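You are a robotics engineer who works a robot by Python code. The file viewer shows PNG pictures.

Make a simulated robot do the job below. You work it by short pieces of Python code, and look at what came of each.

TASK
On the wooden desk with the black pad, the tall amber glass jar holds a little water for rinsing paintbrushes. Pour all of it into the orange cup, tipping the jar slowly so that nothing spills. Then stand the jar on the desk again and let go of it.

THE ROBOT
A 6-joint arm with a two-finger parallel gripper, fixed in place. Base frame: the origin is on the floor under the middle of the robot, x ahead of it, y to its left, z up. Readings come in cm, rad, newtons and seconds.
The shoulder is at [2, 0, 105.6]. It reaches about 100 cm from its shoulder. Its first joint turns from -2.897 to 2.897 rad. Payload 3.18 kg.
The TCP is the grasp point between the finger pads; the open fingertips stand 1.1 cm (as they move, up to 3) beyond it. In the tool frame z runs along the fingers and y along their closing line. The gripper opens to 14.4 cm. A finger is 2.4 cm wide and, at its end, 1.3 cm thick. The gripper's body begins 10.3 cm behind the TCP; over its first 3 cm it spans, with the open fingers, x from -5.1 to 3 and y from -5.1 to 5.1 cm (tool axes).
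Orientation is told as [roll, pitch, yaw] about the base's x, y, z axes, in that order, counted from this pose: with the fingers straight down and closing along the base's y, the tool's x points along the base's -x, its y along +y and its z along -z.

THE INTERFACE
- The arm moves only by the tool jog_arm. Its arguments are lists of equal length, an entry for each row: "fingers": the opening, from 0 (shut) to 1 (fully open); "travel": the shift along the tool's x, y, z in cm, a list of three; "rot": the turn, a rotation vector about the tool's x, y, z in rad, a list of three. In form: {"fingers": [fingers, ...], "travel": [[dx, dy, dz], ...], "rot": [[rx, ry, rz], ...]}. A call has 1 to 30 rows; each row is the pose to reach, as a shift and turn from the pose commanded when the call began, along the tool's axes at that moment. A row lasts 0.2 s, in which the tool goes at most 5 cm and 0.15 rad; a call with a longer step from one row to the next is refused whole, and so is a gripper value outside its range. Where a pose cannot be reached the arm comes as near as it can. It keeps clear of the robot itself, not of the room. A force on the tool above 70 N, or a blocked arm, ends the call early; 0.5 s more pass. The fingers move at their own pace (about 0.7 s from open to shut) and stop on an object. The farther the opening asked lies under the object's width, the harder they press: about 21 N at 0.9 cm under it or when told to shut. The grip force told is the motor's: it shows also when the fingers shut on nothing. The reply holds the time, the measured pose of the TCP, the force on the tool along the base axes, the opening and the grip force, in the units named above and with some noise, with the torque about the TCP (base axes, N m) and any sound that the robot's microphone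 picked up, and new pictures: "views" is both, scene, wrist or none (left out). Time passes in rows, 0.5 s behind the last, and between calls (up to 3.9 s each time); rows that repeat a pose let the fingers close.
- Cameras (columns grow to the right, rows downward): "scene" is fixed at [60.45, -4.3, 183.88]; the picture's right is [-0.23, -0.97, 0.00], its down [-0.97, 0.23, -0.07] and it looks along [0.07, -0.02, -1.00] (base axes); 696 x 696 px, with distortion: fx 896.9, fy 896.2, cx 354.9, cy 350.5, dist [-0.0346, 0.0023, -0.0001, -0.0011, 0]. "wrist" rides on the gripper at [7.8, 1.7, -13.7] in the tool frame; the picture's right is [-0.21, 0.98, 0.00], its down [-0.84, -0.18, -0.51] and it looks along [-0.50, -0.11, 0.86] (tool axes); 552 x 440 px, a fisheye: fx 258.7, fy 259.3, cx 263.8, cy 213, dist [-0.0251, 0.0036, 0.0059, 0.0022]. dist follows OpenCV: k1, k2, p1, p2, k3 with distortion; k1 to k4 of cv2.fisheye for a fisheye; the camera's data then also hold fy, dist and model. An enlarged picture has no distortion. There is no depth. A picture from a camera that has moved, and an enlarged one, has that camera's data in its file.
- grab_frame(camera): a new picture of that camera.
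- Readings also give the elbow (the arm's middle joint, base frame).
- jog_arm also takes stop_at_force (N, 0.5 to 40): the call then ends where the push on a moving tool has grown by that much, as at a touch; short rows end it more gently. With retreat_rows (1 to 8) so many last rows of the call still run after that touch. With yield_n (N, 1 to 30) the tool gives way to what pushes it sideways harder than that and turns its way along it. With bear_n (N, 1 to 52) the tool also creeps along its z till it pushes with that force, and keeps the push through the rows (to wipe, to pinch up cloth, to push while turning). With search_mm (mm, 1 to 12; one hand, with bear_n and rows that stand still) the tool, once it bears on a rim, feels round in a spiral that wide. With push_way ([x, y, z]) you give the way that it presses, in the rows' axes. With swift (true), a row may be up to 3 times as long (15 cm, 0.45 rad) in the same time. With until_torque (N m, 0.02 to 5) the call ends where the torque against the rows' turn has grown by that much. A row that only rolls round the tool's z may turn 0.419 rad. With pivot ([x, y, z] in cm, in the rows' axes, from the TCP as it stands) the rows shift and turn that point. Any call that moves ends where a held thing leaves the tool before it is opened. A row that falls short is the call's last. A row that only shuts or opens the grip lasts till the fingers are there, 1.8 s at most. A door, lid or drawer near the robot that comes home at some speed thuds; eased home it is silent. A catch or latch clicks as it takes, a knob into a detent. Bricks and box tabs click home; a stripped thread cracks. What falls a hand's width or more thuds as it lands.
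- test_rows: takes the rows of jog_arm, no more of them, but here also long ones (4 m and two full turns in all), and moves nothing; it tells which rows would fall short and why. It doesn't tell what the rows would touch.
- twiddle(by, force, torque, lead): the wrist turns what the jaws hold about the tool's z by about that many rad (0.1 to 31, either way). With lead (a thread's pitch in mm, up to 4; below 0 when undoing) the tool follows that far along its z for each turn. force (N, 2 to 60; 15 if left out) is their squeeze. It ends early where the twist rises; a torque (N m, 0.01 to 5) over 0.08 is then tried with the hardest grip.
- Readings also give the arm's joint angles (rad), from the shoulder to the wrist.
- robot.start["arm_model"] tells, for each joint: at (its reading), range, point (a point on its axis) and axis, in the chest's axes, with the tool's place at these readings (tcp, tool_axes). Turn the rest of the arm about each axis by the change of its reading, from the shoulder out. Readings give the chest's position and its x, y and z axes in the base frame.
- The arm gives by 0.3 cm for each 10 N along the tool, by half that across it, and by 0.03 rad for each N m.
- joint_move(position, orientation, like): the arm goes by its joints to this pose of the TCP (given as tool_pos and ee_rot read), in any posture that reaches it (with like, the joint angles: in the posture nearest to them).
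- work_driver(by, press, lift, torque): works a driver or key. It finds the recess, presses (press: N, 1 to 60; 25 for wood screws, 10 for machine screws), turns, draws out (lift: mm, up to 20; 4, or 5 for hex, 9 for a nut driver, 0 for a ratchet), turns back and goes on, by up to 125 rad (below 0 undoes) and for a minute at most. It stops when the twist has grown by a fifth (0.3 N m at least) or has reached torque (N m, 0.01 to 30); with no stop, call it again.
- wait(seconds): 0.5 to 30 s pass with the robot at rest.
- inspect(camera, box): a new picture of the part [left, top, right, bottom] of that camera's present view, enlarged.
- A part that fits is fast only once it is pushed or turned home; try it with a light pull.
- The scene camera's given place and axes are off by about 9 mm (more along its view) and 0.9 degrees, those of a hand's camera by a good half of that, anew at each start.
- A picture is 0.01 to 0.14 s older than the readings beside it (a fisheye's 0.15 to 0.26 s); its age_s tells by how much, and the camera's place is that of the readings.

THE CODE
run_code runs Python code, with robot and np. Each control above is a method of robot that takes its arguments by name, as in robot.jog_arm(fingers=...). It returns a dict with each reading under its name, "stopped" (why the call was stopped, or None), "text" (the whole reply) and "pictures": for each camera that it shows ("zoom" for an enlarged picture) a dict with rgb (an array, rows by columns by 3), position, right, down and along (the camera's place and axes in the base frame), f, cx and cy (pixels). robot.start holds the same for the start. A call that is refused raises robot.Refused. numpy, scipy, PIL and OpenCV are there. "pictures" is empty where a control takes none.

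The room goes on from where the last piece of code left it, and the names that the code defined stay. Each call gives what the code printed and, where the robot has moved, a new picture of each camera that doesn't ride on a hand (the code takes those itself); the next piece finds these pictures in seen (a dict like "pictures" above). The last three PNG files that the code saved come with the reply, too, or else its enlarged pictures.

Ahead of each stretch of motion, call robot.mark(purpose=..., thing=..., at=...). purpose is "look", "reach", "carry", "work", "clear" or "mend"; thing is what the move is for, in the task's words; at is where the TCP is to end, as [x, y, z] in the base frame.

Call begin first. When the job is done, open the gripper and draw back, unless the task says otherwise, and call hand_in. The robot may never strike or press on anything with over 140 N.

Request:
begin()

```text
The code runs in /workdir/runs/start0.
time_s: 0.0
tool_pos: [43.54, -5.43, 95.75]
ee_rot: [-0.001, 0.001, 0.001]
force: [-0.3, -0.1, 0.4]
ft_torque: [-0.02, 0.0, 0.03]
width: 14.35
gripper_force: 0.0
joint angles: [0.129, 0.281, 0.0, 2.039, -0.002, 0.822, -0.127]
elbow: [16.49, -2.09, 142.4]
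chest position: [0.05, 0.04, 105.57]
chest axes: [[1.0, 0.0, 0.0], [0.0, 1.0, 0.0], [0.0, 0.0, 1.0]]
at 0 s; pictures: scene
```

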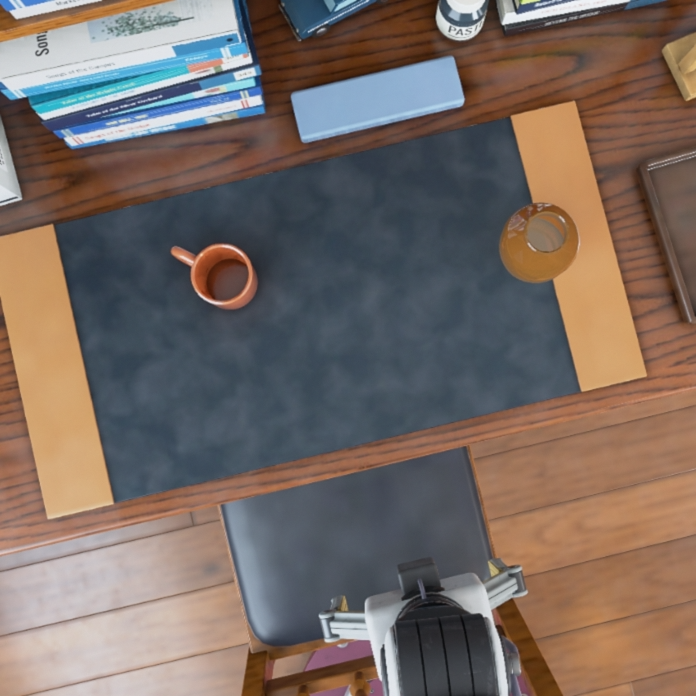

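```python
from PIL import Image
import json
print({k:(v if k!='pictures' else None) for k,v in robot.start.items()})
def sv(p,n): Image.fromarray(p['rgb']).save(n)
def info(p): return {k:v for k,v in p.items() if k!='rgb'}
r=robot.grab_frame(camera='wrist'); w0=r['pictures']['wrist']; sv(w0,'w0.png'); print(info(w0))
r=robot.inspect(camera='scene',box=[480,185,596,301]); zj=r['pictures']['zoom']; sv(zj,'zj.png'); print(info(zj))
r=robot.inspect(camera='scene',box=[160,215,276,331]); zc=r['pictures']['zoom']; sv(zc,'zc.png'); print(info(zc))
s0=robot.start['pictures']['scene']; print(info(s0))
```

```text
{'stopped': None, 'text': 'time_s: 0.0\ntool_pos: [43.54, -5.43, 95.75]\nee_rot: [-0.001, 0.001, 0.001]\nforce: [-0.3, -0.1, 0.4]\nft_torque: [-0.02, 0.0, 0.03]\nwidth: 14.35\ngripper_force: 0.0\njoint angles: [0.129, 0.281, 0.0, 2.039, -0.002, 0.822, -0.127]\nelbow: [16.49, -2.09, 142.4]\nchest position: [0.05, 0.04, 105.57]\nchest axes: [[1.0, 0.0, 0.0], [0.0, 1.0, 0.0], [0.0, 0.0, 1.0]]', 'time_s': 0.0, 'tool_pos': [43.54, -5.43, 95.75], 'ee_rot': [-0.001, 0.001, 0.001], 'force': [-0.3, -0.1, 0.4], 'ft_torque': [-0.02, 0.0, 0.03], 'width': 14.35, 'gripper_force': 0.0, 'joint angles': [0.129, 0.281, 0.0, 2.039, -0.002, 0.822, -0.127], 'elbow': [16.49, -2.09, 142.4], 'chest position': [0.05, 0.04, 105.57], 'chest axes': [[1.0, 0.0, 0.0], [0.0, 1.0, 0.0], [0.0, 0.0, 1.0]], 'pictures': None, 'arm_model': {'at': [0.12898, 0.28135, 0.0, 2.03802, -0.0014, 0.8217, -0.12793], 'range': [[-2.86234, 2.86234], [-1.46608, 2.05949], [0.0, 0.0], [0.03491, 2.56563], [-2.86234, 2.86234], [-2.00713, 0.95993], [-3.00197, 3.00197]], 'point': [[2.0, 0.0, -16.84], [2.0, 0.0, 0.0], [5.25, -0.42, 11.34], [16.48, -1.88, 36.74], [26.89, -3.23, 32.21], [43.52, -5.39, 16.64], [43.52, -5.4, 9.64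]], 'axis': [[0.0, 0.0, -1.0], [0.1287, 0.9917, 0.0], [0.0, 0.0, 0.0], [0.1287, 0.9917, 0.0], [0.7265, -0.0943, -0.6806], [0.1278, 0.9918, -0.001], [0.0003, -0.0011, -1.0]], 'slides': [False, False, False, False, False, False, False], 'tcp': [43.52, -5.42, -9.96], 'tool_axes': [[-1.0, 0.0002, -0.0003], [0.0002, 1.0, -0.0011], [0.0003, -0.0011, -1.0]]}}
{'position': array([ 35.57,  -3.72, 109.39]), 'right': array([ 2.093e-01,  9.778e-01, -5.000e-04]), 'down': array([ 0.8419, -0.18  ,  0.5089]), 'along': array([ 0.4975, -0.1068, -0.8609]), 'f': 258.7, 'cx': 263.8, 'cy': 213.0, 'fy': 259.3, 'dist': array([-0.0251,  0.0036,  0.0059,  0.0022]), 'model': 'fisheye', 'age_s': 0.228}
{'position': array([ 60.45,  -4.3 , 183.88]), 'right': array([-0.2265, -0.974 ,  0.    ]), 'down': array([-0.9717,  0.226 , -0.069 ]), 'along': array([ 0.0672, -0.0156, -0.9976]), 'f': 5337.6, 'cx': -745.6, 'cy': 990.3, 'age_s': 0.076}
{'position': array([ 60.45,  -4.3 , 183.88]), 'right': array([-0.2265, -0.974 ,  0.    ]), 'down': array([-0.9717,  0.226 , -0.069 ]), 'along': array([ 0.0672, -0.0156, -0.9976]), 'f': 5364.1, 'cx': 1167.5, 'cy': 812.7, 'age_s': 0.076}
{'position': array([ 60.45,  -4.3 , 183.88]), 'right': array([-0.2265, -0.974 ,  0.    ]), 'down': array([-0.9717,  0.226 , -0.069 ]), 'along': array([ 0.0672, -0.0156, -0.9976]), 'f': 896.9, 'cx': 354.9, 'cy': 350.5, 'fy': 896.2, 'dist': array([-0.0346,  0.0023, -0.0001, -0.0011,  0.    ]), 'model': 'radial', 'age_s': 0.076}
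at 0 s; pictures: w0.png, zj.png, zc.png
```

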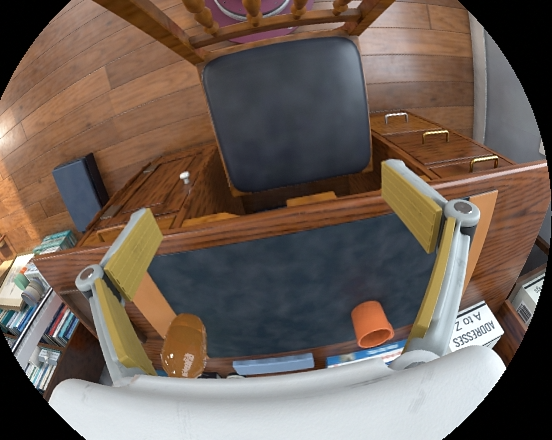

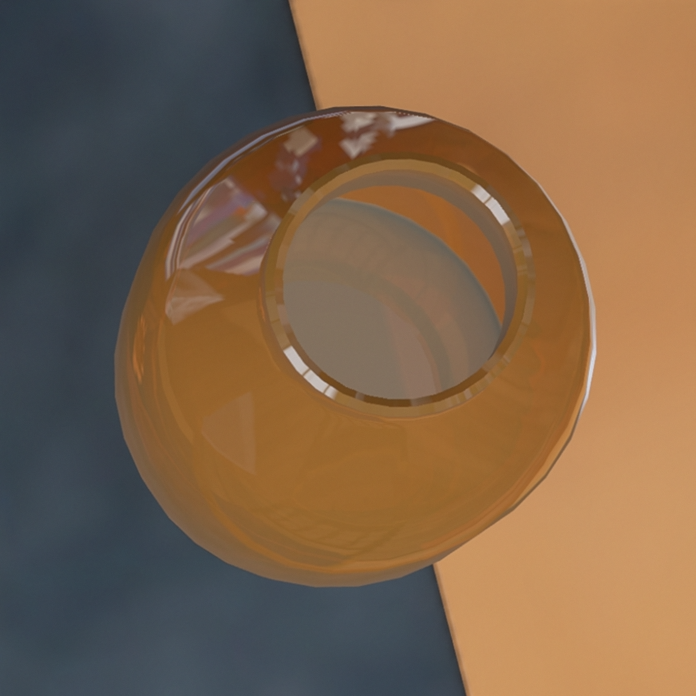

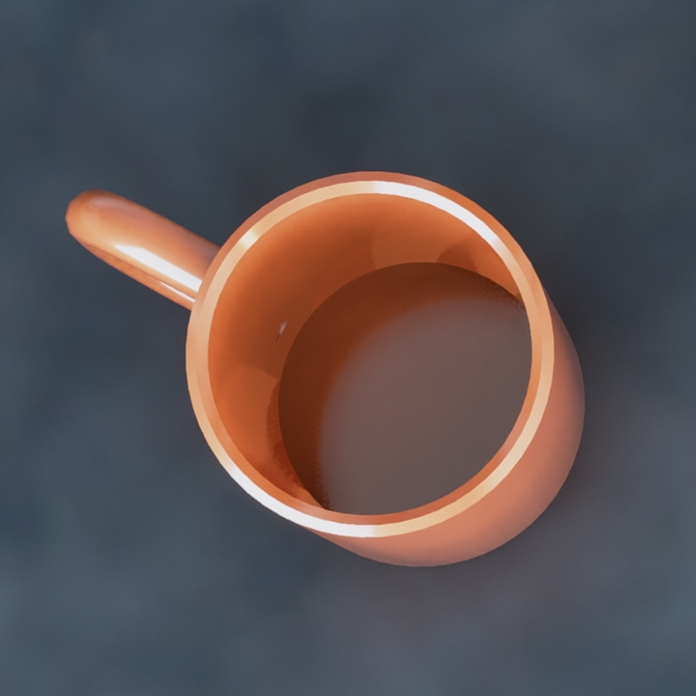

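```python
r=robot.inspect(camera='wrist',box=[140,300,232,392]); wj=r['pictures']['zoom']; sv(wj,'wj.png'); print(info(wj), wj['rgb'].shape)
r=robot.inspect(camera='wrist',box=[326,280,418,372]); wc=r['pictures']['zoom']; sv(wc,'wc.png'); print(info(wc))
Image.fromarray(w0['rgb']).resize((1656,1320),Image.LANCZOS).save('w0b.png')
```

```text
{'position': array([ 35.57,  -3.72, 109.39]), 'right': array([ 2.093e-01,  9.778e-01, -5.000e-04]), 'down': array([ 0.8419, -0.18  ,  0.5089]), 'along': array([ 0.4975, -0.1068, -0.8609]), 'f': 940.9, 'cx': 642.5, 'cy': -330.9, 'age_s': 0.228} (552, 552, 3)
{'position': array([ 35.57,  -3.72, 109.39]), 'right': array([ 2.093e-01,  9.778e-01, -5.000e-04]), 'down': array([ 0.8419, -0.18  ,  0.5089]), 'along': array([ 0.4975, -0.1068, -0.8609]), 'f': 961.6, 'cx': -239.9, 'cy': -260.4, 'age_s': 0.228}
at 0 s; pictures: wj.png, wc.png, w0b.png
```

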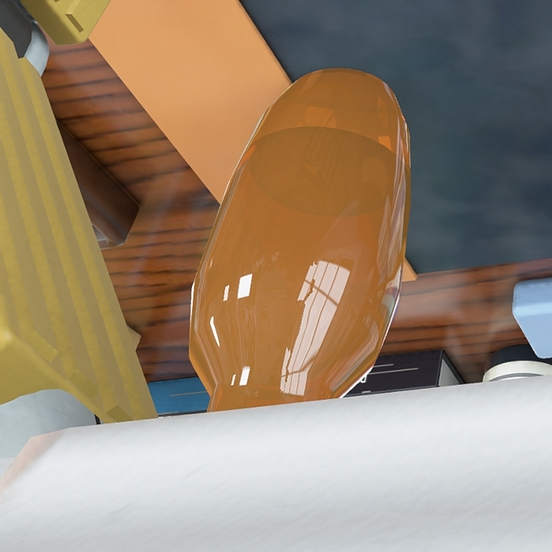

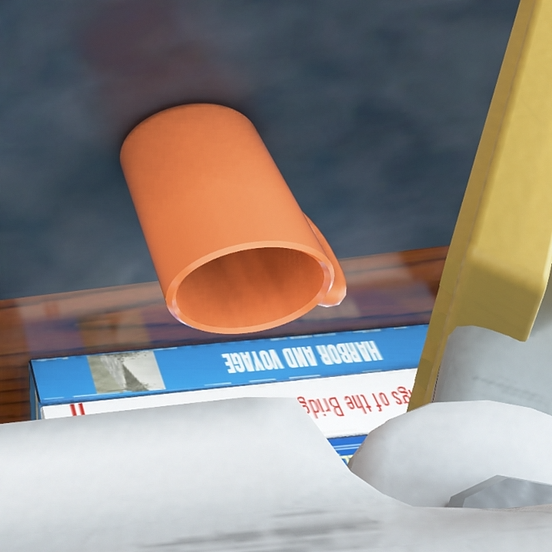

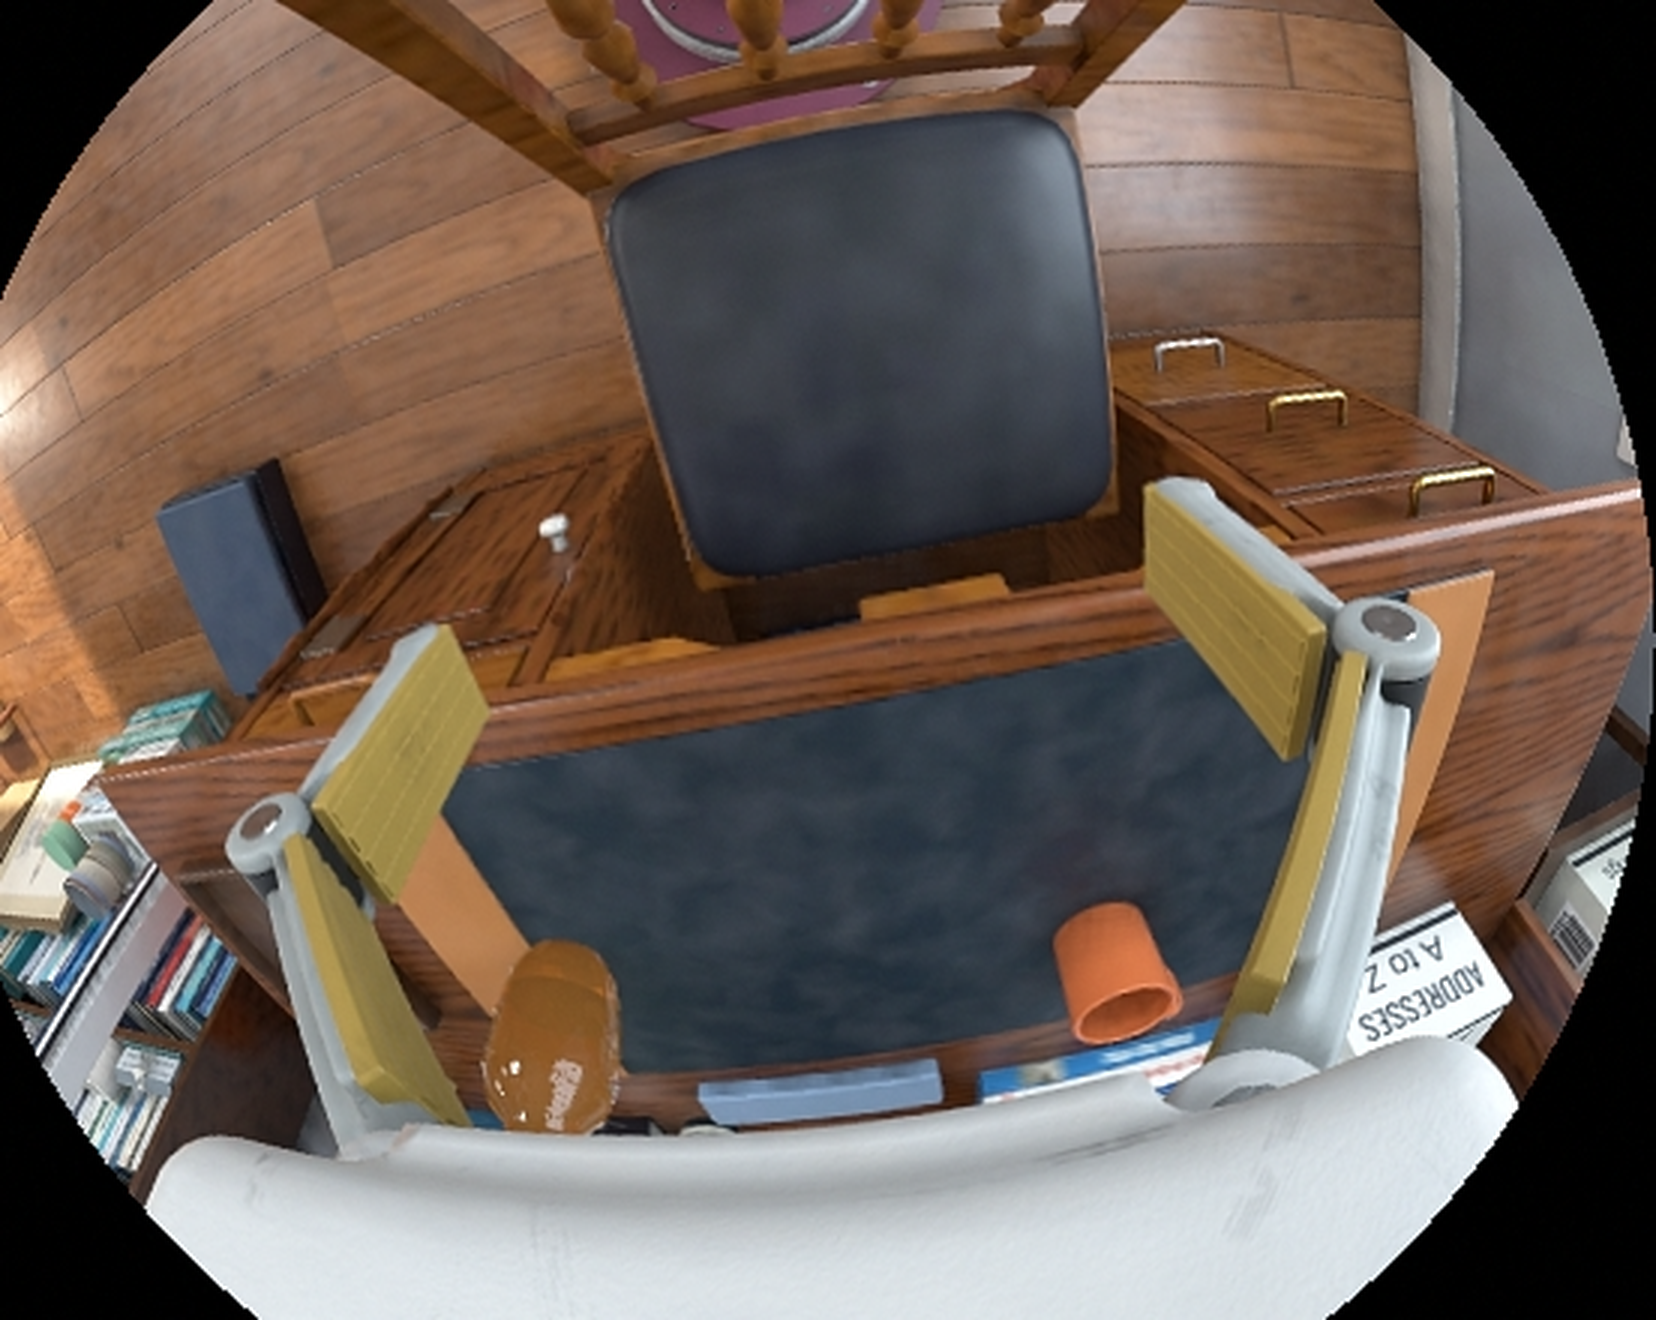

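```python
import cv2
from scipy.spatial.transform import Rotation as Rot
from scipy.optimize import least_squares
def axes(p):
    M=np.array([p['right'],p['down'],p['along']],float).T
    u,s,vt=np.linalg.svd(M); return u@vt
def ray(p,uv):
    uv=np.atleast_2d(np.array(uv,float))
    K=np.array([[p['f'],0,p['cx']],[0,p.get('fy',p['f']),p['cy']],[0,0,1]])
    if p.get('model')=='fisheye':
        n=cv2.fisheye.undistortPoints(uv[:,None,:],K,np.array(p['dist']))[:,0]
    elif p.get('model')=='radial':
        n=cv2.undistortPoints(uv[:,None,:],K,np.array(p['dist']))[:,0]
    else:
        n=(uv-[p['cx'],p['cy']])/p['f']
    d=np.c_[n,np.ones(len(n))]@axes(p).T
    return d/np.linalg.norm(d,axis=1)[:,None]
def proj(p,X):
    X=np.atleast_2d(np.array(X,float)); c=(X-p['position'])@axes(p)
    K=np.array([[p['f'],0,p['cx']],[0,p.get('fy',p['f']),p['cy']],[0,0,1]])
    if p.get('model')=='fisheye':
        return cv2.fisheye.projectPoints(c[:,None,:],np.zeros(3),np.zeros(3),K,np.array(p['dist']))[0][:,0]
    if p.get('model')=='radial':
        return cv2.projectPoints(c,np.zeros(3),np.zeros(3),K,np.array(p['dist']))[0][:,0]
    return c[:,:2]/c[:,2:]*p['f']+[p['cx'],p['cy']]
def onz(p,uv,z):
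    d=ray(p,uv); t=(z-p['position'][2])/d[:,2]; return p['position']+d*t[:,None]
def tri(*obs):
    A=np.zeros((3,3)); b=np.zeros(3); L=[]
    for p,uv in obs:
        d=ray(p,uv)[0]; P=np.eye(3)-np.outer(d,d); A+=P; b+=P@p['position']; L.append((P,p['position']))
    X=np.linalg.solve(A,b); return X.round(2),[round(np.linalg.norm(P@(X-o)),2) for P,o in L]
print('cup rim',tri((zc,(370.5,354)),(wc,(250,287))))
print('pad corner L near',tri((s0,(47,519)),(w0,(1494/3-.33,570/3-.33))))
print('pad corner L near inner',tri((s0,(113,503)),(w0,(1409/3-.33,590/3-.33))))
print('pad corner R far inner',tri((s0,(510.5,116)),(wj,(417,276))))
print('blue box near L',tri((s0,(302,141)),(w0,(938/3,1061/3))))
for n,b in [('a',[20,440,136,556]),('b',[480,70,596,186]),('c',[300,520,540,696])]:
    r=robot.inspect(camera='scene',box=b); p=r['pictures']['zoom']; globals()['z_'+n]=p; sv(p,n+'.png'); print(info(p),p['rgb'].shape)
```

```text
cup rim (array([78.31,  7.04, 86.88]), [np.float64(0.62), np.float64(0.62)])
pad corner L near (array([56.26, 33.  , 80.69]), [np.float64(0.37), np.float64(0.37)])
pad corner L near inner (array([56.31, 25.33, 80.64]), [np.float64(0.46), np.float64(0.46)])
pad corner R far inner (array([ 90.72, -29.79,  79.7 ]), [np.float64(0.56), np.float64(0.56)])
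blue box near L (array([93.14, -4.81, 79.76]), [np.float64(0.67), np.float64(0.67)])
{'position': array([ 60.45,  -4.3 , 183.88]), 'right': array([-0.2265, -0.974 ,  0.    ]), 'down': array([-0.9717,  0.226 , -0.069 ]), 'along': array([ 0.0672, -0.0156, -0.9976]), 'f': 5315.1, 'cx': 1995.2, 'cy': -531.1, 'age_s': 0.076} (696, 696, 3)
{'position': array([ 60.45,  -4.3 , 183.88]), 'right': array([-0.2265, -0.974 ,  0.    ]), 'down': array([-0.9717,  0.226 , -0.069 ]), 'along': array([ 0.0672, -0.0156, -0.9976]), 'f': 5311.5, 'cx': -742.5, 'cy': 1672.9, 'age_s': 0.076} (696, 696, 3)
{'position': array([ 60.45,  -4.3 , 183.88]), 'right': array([-0.2265, -0.974 ,  0.    ]), 'down': array([-0.9717,  0.226 , -0.069 ]), 'along': array([ 0.0672, -0.0156, -0.9976]), 'f': 2583.3, 'cx': 158.3, 'cy': -338.4, 'age_s': 0.076} (696, 696, 3)
at 0 s; pictures: a.png, b.png, c.png
```

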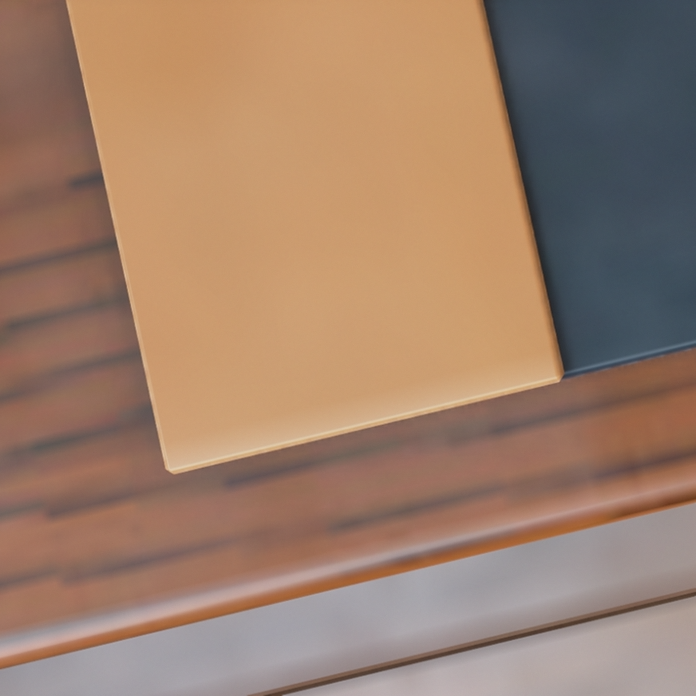

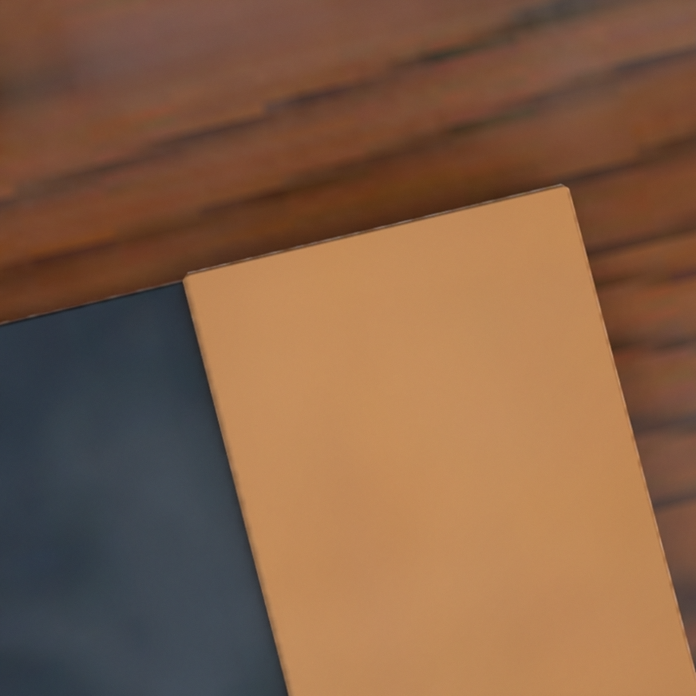

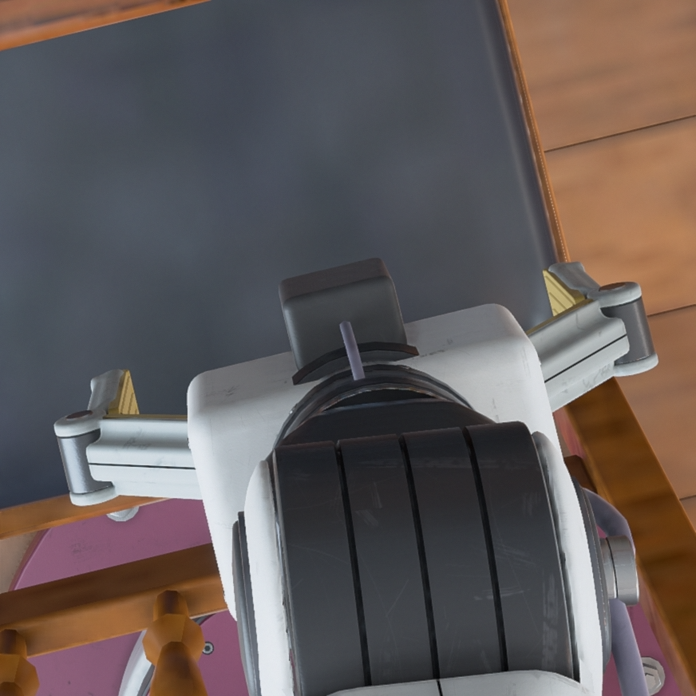

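```python
Z={}
def zoom(cam,box,name):
    r=robot.inspect(camera=cam,box=[int(round(b)) for b in box]); p=r['pictures']['zoom']; Z[name]=p; return p
def sheet(names,fn,cols=2):
    ims=[Z[n]['rgb'] for n in names]; h=max(i.shape[0] for i in ims); w=max(i.shape[1] for i in ims)
    rows=(len(ims)+cols-1)//cols; S=np.zeros((rows*h,cols*w,3),np.uint8)
    for k,i in enumerate(ims): S[k//cols*h:k//cols*h+i.shape[0],k%cols*w:k%cols*w+i.shape[1]]=i
    Image.fromarray(S).save(fn)
zoom('wrist',[440,150,532,242],'w0_padL')
zoom('wrist',[360,145,452,237],'w0_fR')
zoom('wrist',[95,195,187,287],'w0_fL')
zoom('wrist',[226,310,318,402],'w0_box')
sheet(['w0_padL','w0_fR','w0_fL','w0_box'],'sh1.png')
zoom('scene',[280,30,480,230],'s_box')
zoom('scene',[50,20,280,250],'s_books')
sheet(['s_box','s_books'],'sh2.png')
print(r.keys())
```

```text
dict_keys(['stopped', 'text', '2.88 times; it has an f, cx and cy of its own', 'pictures'])
at 0 s; pictures: sh1.png, sh2.png
```

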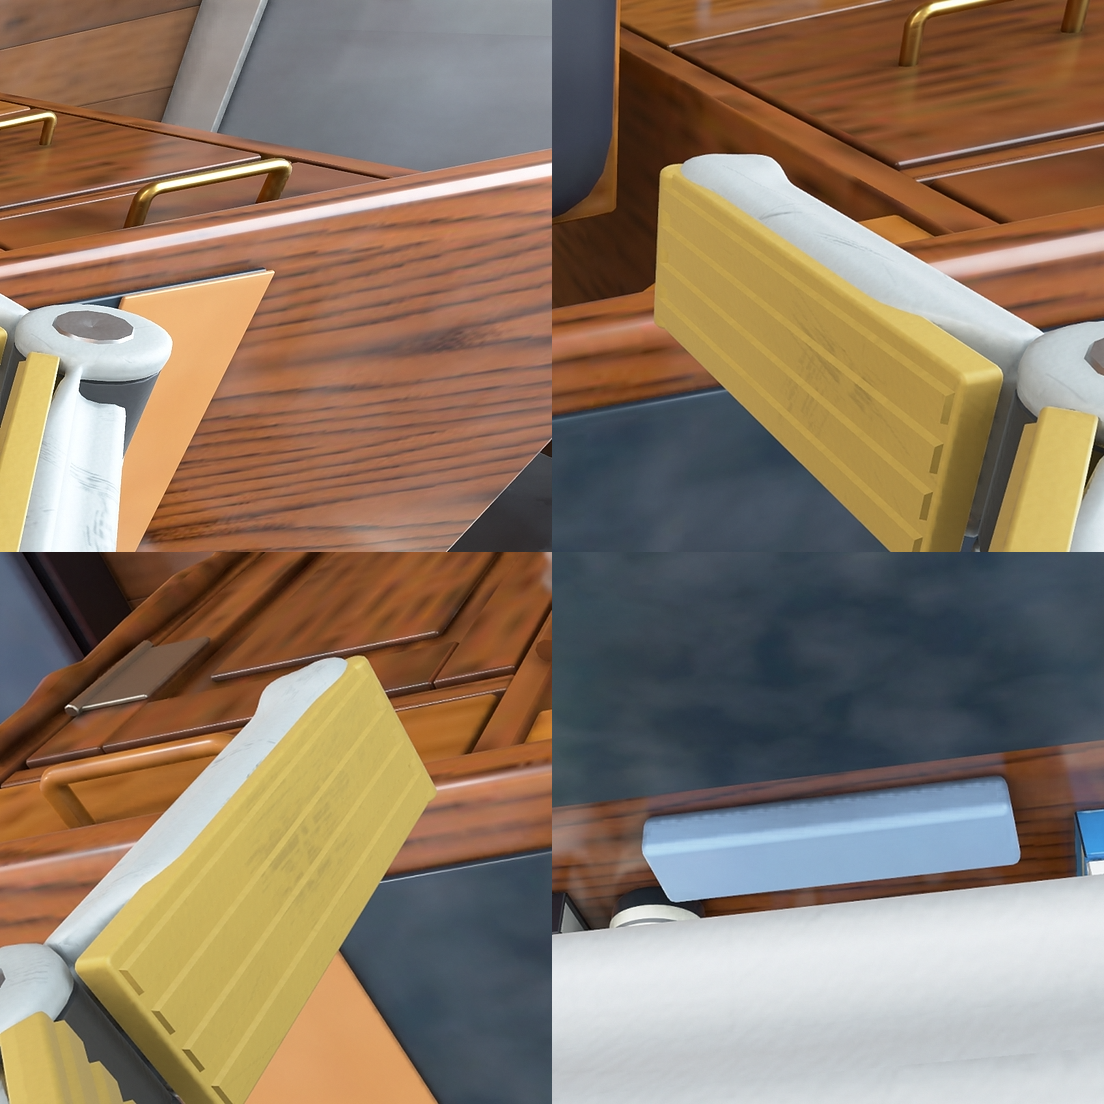

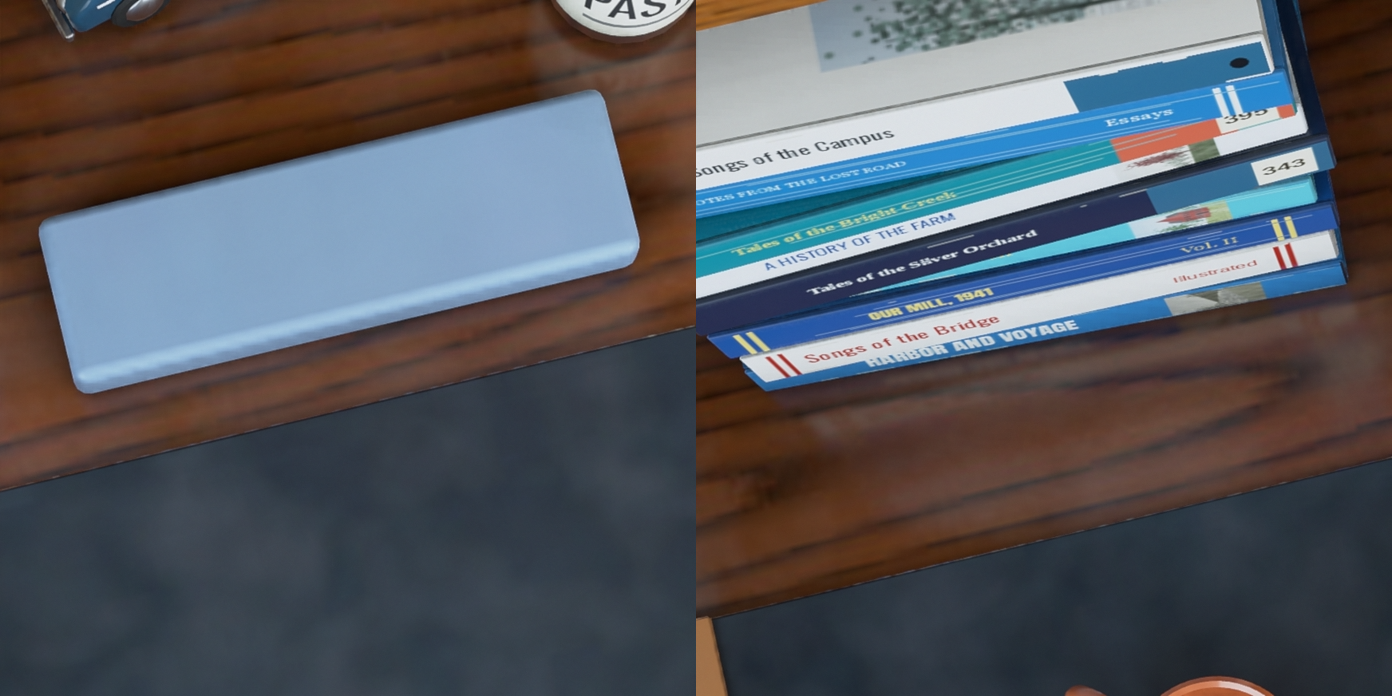

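```python
R0=np.diag([-1.,1,-1])
def Rof(r): return Rot.from_euler('xyz',r['ee_rot']).as_matrix()@R0
def is_scene(p): return abs(p['position'][2]-183.88)<.1
def corr(p,ds,dw):
    d=ds if is_scene(p) else dw
    M=axes(p); q=dict(p); q['position']=p['position']+M@d[:3]; M2=M@Rot.from_rotvec(d[3:]).as_matrix()
    q['right'],q['down'],q['along']=M2.T; return q
def fproj(p,X):
    c=(np.atleast_2d(X)-p['position'])@np.array([p['right'],p['down'],p['along']]).T
    return c[:,:2]/c[:,2:]*p['f']+[p['cx'],p['cy']]
PTS={'LO':[(z_a,(167,470)),(Z['w0_padL'],(274,272))],
'LI':[(z_a,(561,378)),(Z['w0_padL'],(124,297))],
'RIF':[(z_b,(186,275)),(wj,(417,275))],
'bk':[(Z['s_books'],(650,284)),(wc,(31,360))],
'bk1':[(Z['s_books'],(571,297)),(wc,(87,355))],
'bk2':[(Z['s_books'],(474,317)),(wc,(155,349))]}
CIRC={'cuprim':[(zc,[(370,171),(186,354),(554,356),(372,538)]),(wc,[(165,300),(262,241),(334,274),(235,334)])]}
C0={'cuprim':[78.3,7,87,3.4]}
T0=np.array(robot.start['tool_pos']); Rs=Rof(robot.start)
def fing(x,y,z=1.1): return T0+Rs@np.array([x,y,z])
FIX=[(z_c,(130,370),fing(-1.15,7.18)),(z_c,(543,270),fing(-1.15,-7.18)),
(Z['w0_fR'],(107,168),fing(1.15,7.18)),(Z['w0_fR'],(103,322),fing(-1.15,7.18)),(Z['w0_fL'],(364,105),fing(1.15,-7.18)),(Z['w0_fL'],(437,240),fing(-1.15,-7.18))]
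for p,uv,X in FIX: print(uv,proj(p,X).round(0))
LEVEL=[['LO','LI','RIF'],['bk','bk1','bk2']]
def BA(verbose=True):
    names=list(PTS); cn=list(CIRC)
    x0=np.r_[np.zeros(12),np.concatenate([tri(*PTS[n])[0] for n in names]),np.concatenate([C0[c] for c in cn]),np.zeros(3)]
    def un(x):
        P={n:x[12+3*i:15+3*i] for i,n in enumerate(names)}; o=12+3*len(names)
        return x[:6],x[6:12],P,{c:x[o+4*i:o+4*i+4] for i,c in enumerate(cn)},x[-3:]
    def f(x):
        ds,dw,P,C,fo=un(x); res=[ds/np.array([.6,.6,.9,.01,.01,.01]),dw/np.array([.35,.35,.5,.006,.006,.006]),fo/np.array([.08,.08,.2])]
        for n in names:
            for p,uv in PTS[n]: res.append((fproj(corr(p,ds,dw),P[n])[0]-uv)/2.5)
        for c in cn:
            for p,uv in CIRC[c]:
                q=corr(p,ds,dw); X=onz(q,uv,C[c][2]); v=X[:,:2]-C[c][:2]; rr=np.linalg.norm(v,axis=1); u=v/rr[:,None]
                Y=np.c_[C[c][:2]+u*C[c][3],X[:,2]]; a=fproj(q,Y); t=fproj(q,Y+.01*np.c_[-u[:,1],u[:,0],0*rr])-a; t/=np.linalg.norm(t,axis=1)[:,None]
                e=np.array(uv)-a; res.append((e[:,0]*t[:,1]-e[:,1]*t[:,0])/2.5)
        for p,uv,X in FIX: res.append((fproj(corr(p,ds,dw),X+fo)[0]-uv)/(3 if is_scene(p) else 7))
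        for L in LEVEL:
            z=np.array([P[n][2] for n in L]); res.append((z-z.mean())/.04)
        res.append([(P['RIF'][2]-P['bk'][2]-.4)/.15])
        return np.concatenate(res)
    s=least_squares(f,x0); ds,dw,P,C,fo=un(s.x); sd=np.sqrt(np.diag(np.linalg.inv(s.jac.T@s.jac))); sds,sdw,sP,sC,_=un(sd)
    if verbose:
        np.set_printoptions(precision=3,suppress=True,linewidth=160)
        print('cost',s.cost,len(s.fun),'max',abs(s.fun).max(),abs(s.fun).argmax()); print('ds',ds,'dw',dw,'fo',fo)
        for n in P: print(n,P[n],sP[n])
        for n in C: print(n,C[n],sC[n])
    return ds,dw,P,C
ds,dw,P,C=BA()
K=lambda p: corr(p,ds,dw)
for z in [92,94,96,98]:
    X=onz(K(zj),[(398,286),(260,286),(535,286)],z); print(z,X[0],np.linalg.norm(X[1]-X[2]))
zt=P['RIF'][2]
print('jar base near',onz(K(wj),[(335,68)],zt),'cup base near',onz(K(wc),[(183,104)],zt-.15))
```

```text
(130, 370) [[ 90. 333.]]
(543, 270) [[500. 236.]]
(107, 168) [[ 45. 208.]]
(103, 322) [[ 44. 338.]]
(364, 105) [[419. 117.]]
(437, 240) [[479. 235.]]
cost 8.68975637866457 66 max 3.1693867097163357 8
ds [-0.314 -0.47   0.287  0.006 -0.01   0.006] dw [-0.046  0.152  1.585 -0.005  0.     0.001] fo [-0.036  0.005  0.203]
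LO [58.173 34.641 78.392] [0.247 0.379 0.416]
LI [58.126 26.71  78.392] [0.226 0.312 0.416]
RIF [ 92.222 -29.73   78.387] [0.453 0.331 0.417]
bk [99.646 -1.01  77.908] [0.534 0.26  0.459]
bk1 [99.868  2.235 77.901] [0.539 0.265 0.463]
bk2 [99.992  6.215 77.902] [0.543 0.275 0.463]
cuprim [80.184  7.553 85.419  3.42 ] [0.324 0.199 0.356 0.036]
92 [ 75.264 -26.915  92.   ] 4.760675390611304
94 [ 74.952 -26.417  94.   ] 4.656759977062462
96 [ 74.641 -25.919  96.   ] 4.55284456351361
98 [ 74.33  -25.422  98.   ] 4.448929149964768
jar base near [[ 73.055 -27.313  78.387]] cup base near [[77.525  7.469 78.237]]
at 0 s; pictures: none, as the robot has not moved
```

```python
from scipy.spatial.transform import Slerp
am=robot.start['arm_model']; CH=np.array([0,0,105.6])
def fk(q):
    Rm=np.eye(3); t=np.zeros(3); pts=[]
    for i in range(7):
        a=np.array(am['axis'][i],float); p=np.array(am['point'][i],float); pts.append(Rm@p+t+CH)
        if np.linalg.norm(a)<.5: continue
        Ri=Rot.from_rotvec(a/np.linalg.norm(a)*(q[i]-am['at'][i])).as_matrix()
        t=t+Rm@(p-Ri@p); Rm=Rm@Ri
    return Rm@np.array(am['tcp'])+t+CH, Rm@np.array(am['tool_axes']).T, np.array(pts)
def ik(p,R,q0):
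    idx=[0,1,3,4,5,6]
    def f(x):
        q=np.zeros(7); q[idx]=x; a,b,_=fk(q); return np.r_[a-p,20*Rot.from_matrix(b@R.T).as_rotvec(),.01*(x-np.array(q0)[idx])]
    s=least_squares(f,np.array(q0)[idx]); q=np.zeros(7); q[idx]=s.x; return q
def Rside(yaw,pitch): return Rot.from_euler('yz',[-(90-pitch),yaw],degrees=True).as_matrix()@R0
cmd=[T0.copy(),Rs.copy()]
def rows(path,f,base=None):
    p0,Rb=base or cmd
    return dict(fingers=[float(x) for x in (f if np.ndim(f) else [f]*len(path))],travel=[(Rb.T@(p-p0)).tolist() for p,R in path],rot=[Rot.from_matrix(Rb.T@R).as_rotvec().tolist() for p,R in path])
def go(path,f,**kw):
    r=robot.jog_arm(**rows(path,f),**kw)
    if r['stopped']: cmd[0],cmd[1]=np.array(r['tool_pos']),Rof(r)
    else: cmd[0],cmd[1]=path[-1][0].copy(),path[-1][1].copy()
    print(r['text']); print('stopped',r['stopped'],'cmd',cmd[0],'rot err',Rot.from_matrix(Rof(r)@cmd[1].T).as_rotvec()); return r
ease=lambda s: .5-.5*np.cos(np.pi*np.clip(s,0,1))
def line(p1,R1,n,base=None):
    p0,Rb=base or cmd; sl=Slerp([0,1],Rot.from_matrix([Rb,R1]))
    return [(p0+(np.array(p1)-p0)*ease(k/n),sl(ease(k/n)).as_matrix()) for k in range(1,n+1)]
# jar silhouette vs axis
sil=[(292,82),(266,112),(245,152),(222,202),(192,285),(189,358),(212,397),(208,410),(382,82),(399,105),(409,135),(411,195),(402,280),(374,365),(342,396)]
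def prof(p,uv,c):
    d=ray(p,uv); o=p['position']; t=((np.array(c)-o[:2])@d[:,:2].T)/(d[:,:2]**2).sum(1); X=o+d*t[:,None]; v=X[:,:2]-c
    return np.c_[np.linalg.norm(v,axis=1)*np.sign(d[:,0]*v[:,1]-d[:,1]*v[:,0]),X[:,2]]
print(prof(K(wj),sil,[75.2,-26.8]))
Rg=Rside(-15,20); pg=np.array([75.2,-26.8,86.]); pre=pg-12*Rg[:,2]
path=line(pre,Rg,16); q=np.array(am['at'])
for p,R in path[1::2]:
    q=ik(p,R,q); print(p.round(1),q.round(2),fk(q)[2][5].round(1),(p+R@[7.8,1.7,-13.7]).round(1))
print(robot.test_rows(**rows(path,1))['text'])
print('chair posts',onz(K(w0),[(590/3,170/3),(1090/3,70/3)],50))
for uv,y in [((320/3,0),-22),((1140/3,0),20)]:
    d=ray(K(w0),uv)[0]; o=K(w0)['position']; print(o+d*(y-o[1])/d[1])
```

```text
[[-3.373 78.673]
 [-4.042 80.499]
 [-4.294 82.571]
 [-4.454 84.897]
 [-4.386 88.235]
 [-3.513 90.642]
 [-2.222 91.696]
 [-2.21  92.108]
 [ 0.887 77.561]
 [ 2.001 78.663]
 [ 2.82  80.163]
 [ 3.523 83.06 ]
 [ 3.903 86.729]
 [ 3.487 89.959]
 [ 2.523 91.091]]
[44.3 -6.1 95.5] [ 0.14  0.28  0.    2.05 -0.    0.77 -0.13] [ 43.1  -5.9 122.1] [ 35.9  -4.3 108.9]
[46.6 -8.1 94.9] [ 0.18  0.27  0.    2.09  0.01  0.6  -0.16] [ 41.9  -7.4 121.1] [ 36.6  -5.8 107. ]
[ 50.  -11.1  94. ] [ 0.24  0.29  0.    2.16  0.09  0.32 -0.25] [ 40.3  -9.5 118.7] [ 37.9  -8.1 103.8]
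[ 53.9 -14.7  92.9] [ 0.31  0.36  0.    2.21 -1.01 -0.08  0.84] [ 38.9 -11.8 114.7] [ 40.1 -10.8  99.6]
[ 57.9 -18.2  91.8] [ 0.37  0.49  0.    2.23 -0.27 -0.43  0.1 ] [ 38.5 -13.9 109.5] [ 43.1 -13.6  95. ]
[ 61.3 -21.2  90.9] [ 0.4   0.63  0.    2.2  -0.21 -0.74  0.05] [ 38.9 -15.8 104.3] [ 46.3 -16.   91.1]
[ 63.5 -23.2  90.3] [ 0.42  0.74  0.    2.15 -0.19 -0.93  0.05] [ 39.8 -17.  100.6] [ 48.8 -17.6  88.4]
[ 64.3 -23.9  90.1] [ 0.43  0.78  0.    2.13 -0.19 -0.99  0.05] [ 40.2 -17.4  99.2] [ 49.7 -18.2  87.5]
would fall short: row 8, 9, 10, 11, 12, 13, 14, 15, 16 (row 8: the arm can't take that pose from this posture; short by 1.4 cm and 0.052 rad; another posture of the arm reaches the last pose)
chair posts [[ 28.67  -17.219  50.   ]
 [ 27.346  20.569  50.   ]]
[ 18.385 -22.     74.812]
[24.456 20.    61.763]
at 0 s; pictures: scene
```

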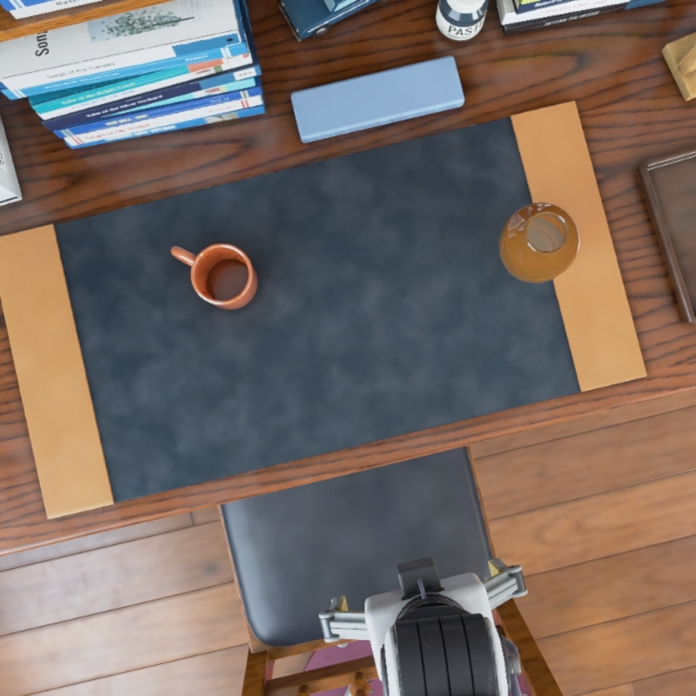

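```python
pg=np.array([75.1,-27.1,86.6]); pre=pg-12*Rg[:,2]
q0=np.array(am['at']); q1=ik(pre,Rg,[0.43,0.78,0,2.13,-0.19,-0.99,0.05]); print(q1)
path=[]
for k in range(1,17):
    q=q0+(q1-q0)*ease(k/16); p,R,pts=fk(q); u,s,vt=np.linalg.svd(R); path.append((p,u@vt))
    if k%2==0: print(p.round(1),pts[5].round(1),(p+R@[7.8,1.7,-13.7]).round(1))
print(robot.test_rows(**rows(path,1))['text'])
print(Rot.from_matrix(Rg@R0.T).as_euler('xyz'))
```

```text
[ 0.435  0.761  0.     2.129 -0.198 -0.975  0.052]
[44.9 -6.2 94.8] [ 43.7  -5.9 121.4] [ 36.5  -4.3 108.1]
[48.6 -8.6 92.7] [ 44.   -7.4 118.9] [ 38.6  -5.9 104.8]
[ 53.6 -12.2  90.5] [ 44.1  -9.6 115.2] [ 41.7  -8.6 100.3]
[ 58.4 -16.2  89.1] [ 43.7 -12.1 110.9] [ 44.8 -11.7  95.7]
[ 61.9 -19.7  88.9] [ 42.7 -14.4 106.5] [ 47.2 -14.6  92.1]
[ 63.7 -22.2  89.6] [ 41.5 -16.3 103. ] [ 48.8 -16.8  89.7]
[ 64.2 -23.7  90.4] [ 40.5 -17.4 100.6] [ 49.5 -18.1  88.4]
[ 64.2 -24.2  90.7] [ 40.1 -17.7  99.8] [ 49.6 -18.5  88.1]
every row is in reach
[-0.    -1.222 -0.262]
at 0 s; pictures: scene
```

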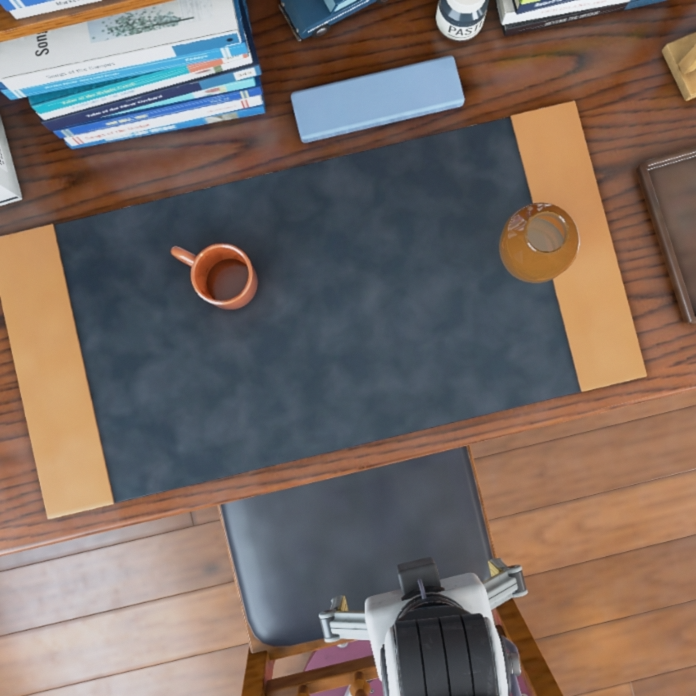

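```python
robot.mark(purpose='reach',thing='tall amber glass jar',at=pg.tolist())
path[-1]=(pre,Rg)
r1=go(path,1,views='wrist'); w1=r1['pictures']['wrist']
Image.fromarray(w1['rgb']).resize((1656,1320),Image.LANCZOS).save('w1b.png')
```

```text
time_s: 3.6
tool_pos: [64.23, -24.06, 90.69]
ee_rot: [0.007, -1.22, -0.267]
force: [-0.2, 0.2, 0.6]
ft_torque: [0.02, 0.03, -0.02]
width: 14.35
gripper_force: 0.0
joint angles: [0.435, 0.764, 0.0, 2.128, -0.199, -0.976, 0.054]
elbow: [29.22, -12.75, 131.62]
joints allow a turn about the tool's z of: [2.967, -2.967]
chest position: [0.05, 0.04, 105.57]
chest axes: [[1.0, 0.0, 0.0], [0.0, 1.0, 0.0], [0.0, 0.0, 1.0]]
stopped None cmd [ 64.208 -24.181  90.704] rot err [0.003 0.001 0.001]
at 4 s; pictures: scene, w1b.png
```

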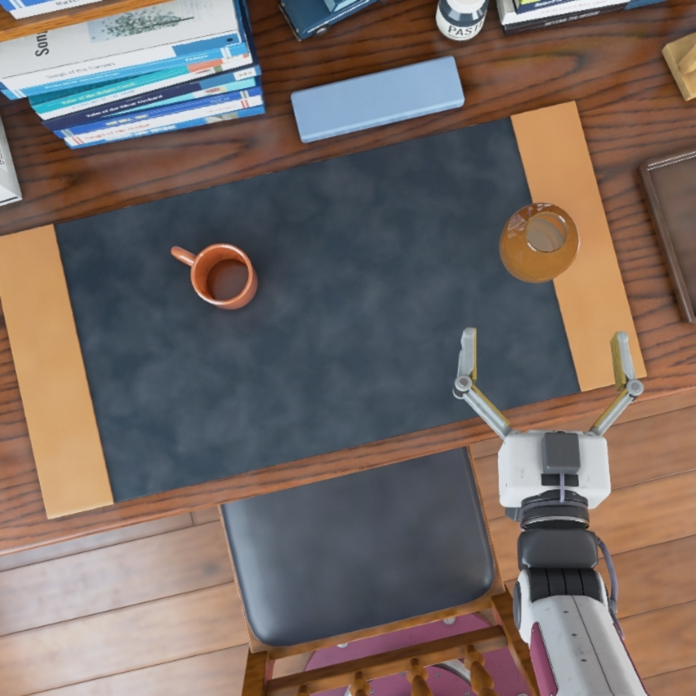

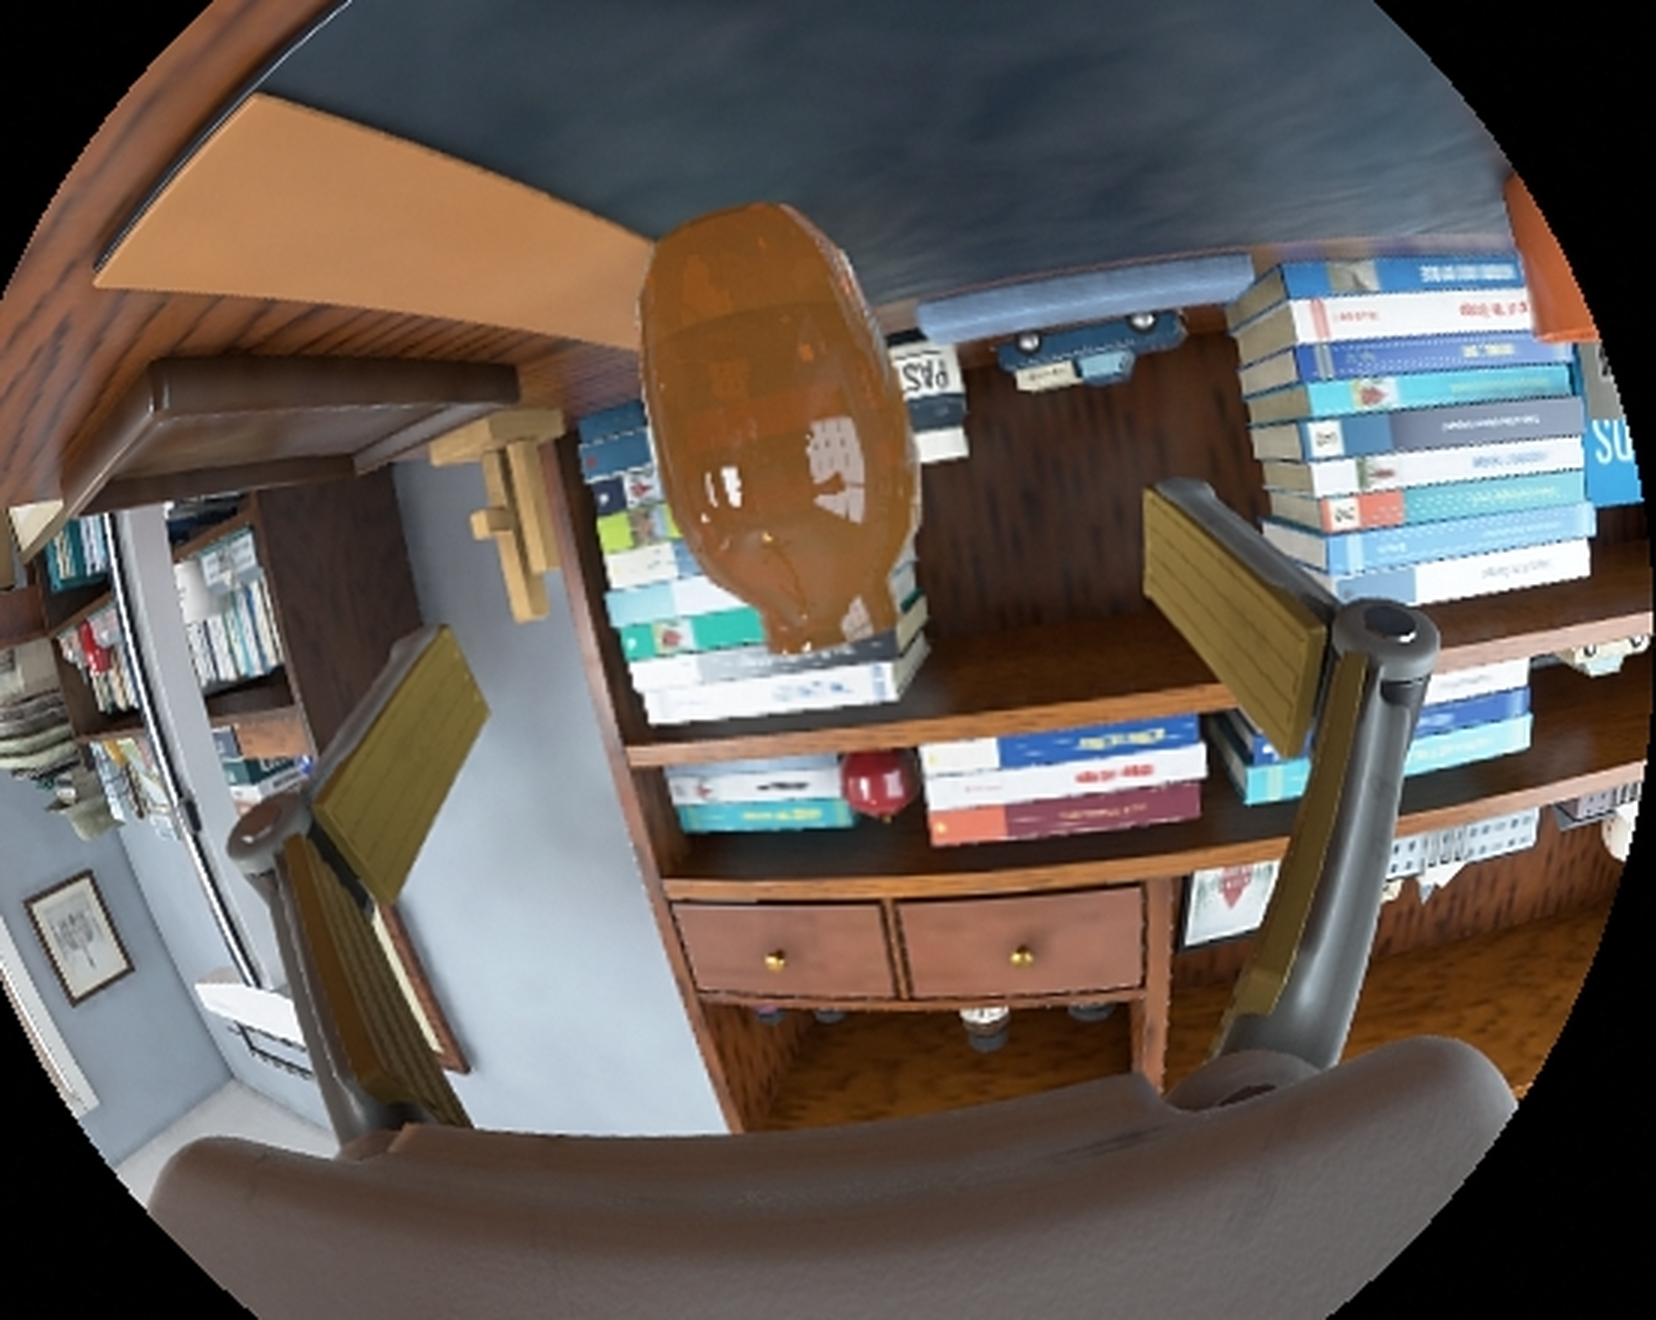

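```python
zoom('wrist',[175,58,345,228],'w1_jar')
zoom('wrist',[20,20,120,120],'w1_pad')
zoom('wrist',[400,65,492,157],'w1_bk')
zoom('wrist',[460,40,552,132],'w1_cup')
sheet(['w1_jar','w1_pad','w1_bk','w1_cup'],'sh1.png')
zoom('scene',[560,310,676,426],'s1_fR')
zoom('scene',[420,310,536,426],'s1_fL')
sheet(['s1_fL','s1_fR'],'sh2.png')
Image.fromarray(Z['w1_jar']['rgb']).resize((1104,1104),Image.LANCZOS).save('jar2.png')
print(info(Z['w1_jar']),info(w1))
```

```text
{'position': array([ 49.67, -18.51,  87.78]), 'right': array([0.322, 0.926, 0.199]), 'down': array([-0.228, -0.128,  0.965]), 'along': array([ 0.919, -0.356,  0.17 ]), 'f': 695.1, 'cx': 289.6, 'cy': 506.8, 'age_s': 0.211} {'position': array([ 49.67, -18.51,  87.78]), 'right': array([0.322, 0.926, 0.199]), 'down': array([-0.228, -0.128,  0.965]), 'along': array([ 0.919, -0.356,  0.17 ]), 'f': 258.7, 'cx': 263.8, 'cy': 213.0, 'fy': 259.3, 'dist': array([-0.025,  0.004,  0.006,  0.002]), 'model': 'fisheye', 'age_s': 0.211}
at 4 s; pictures: sh1.png, sh2.png, jar2.png
```

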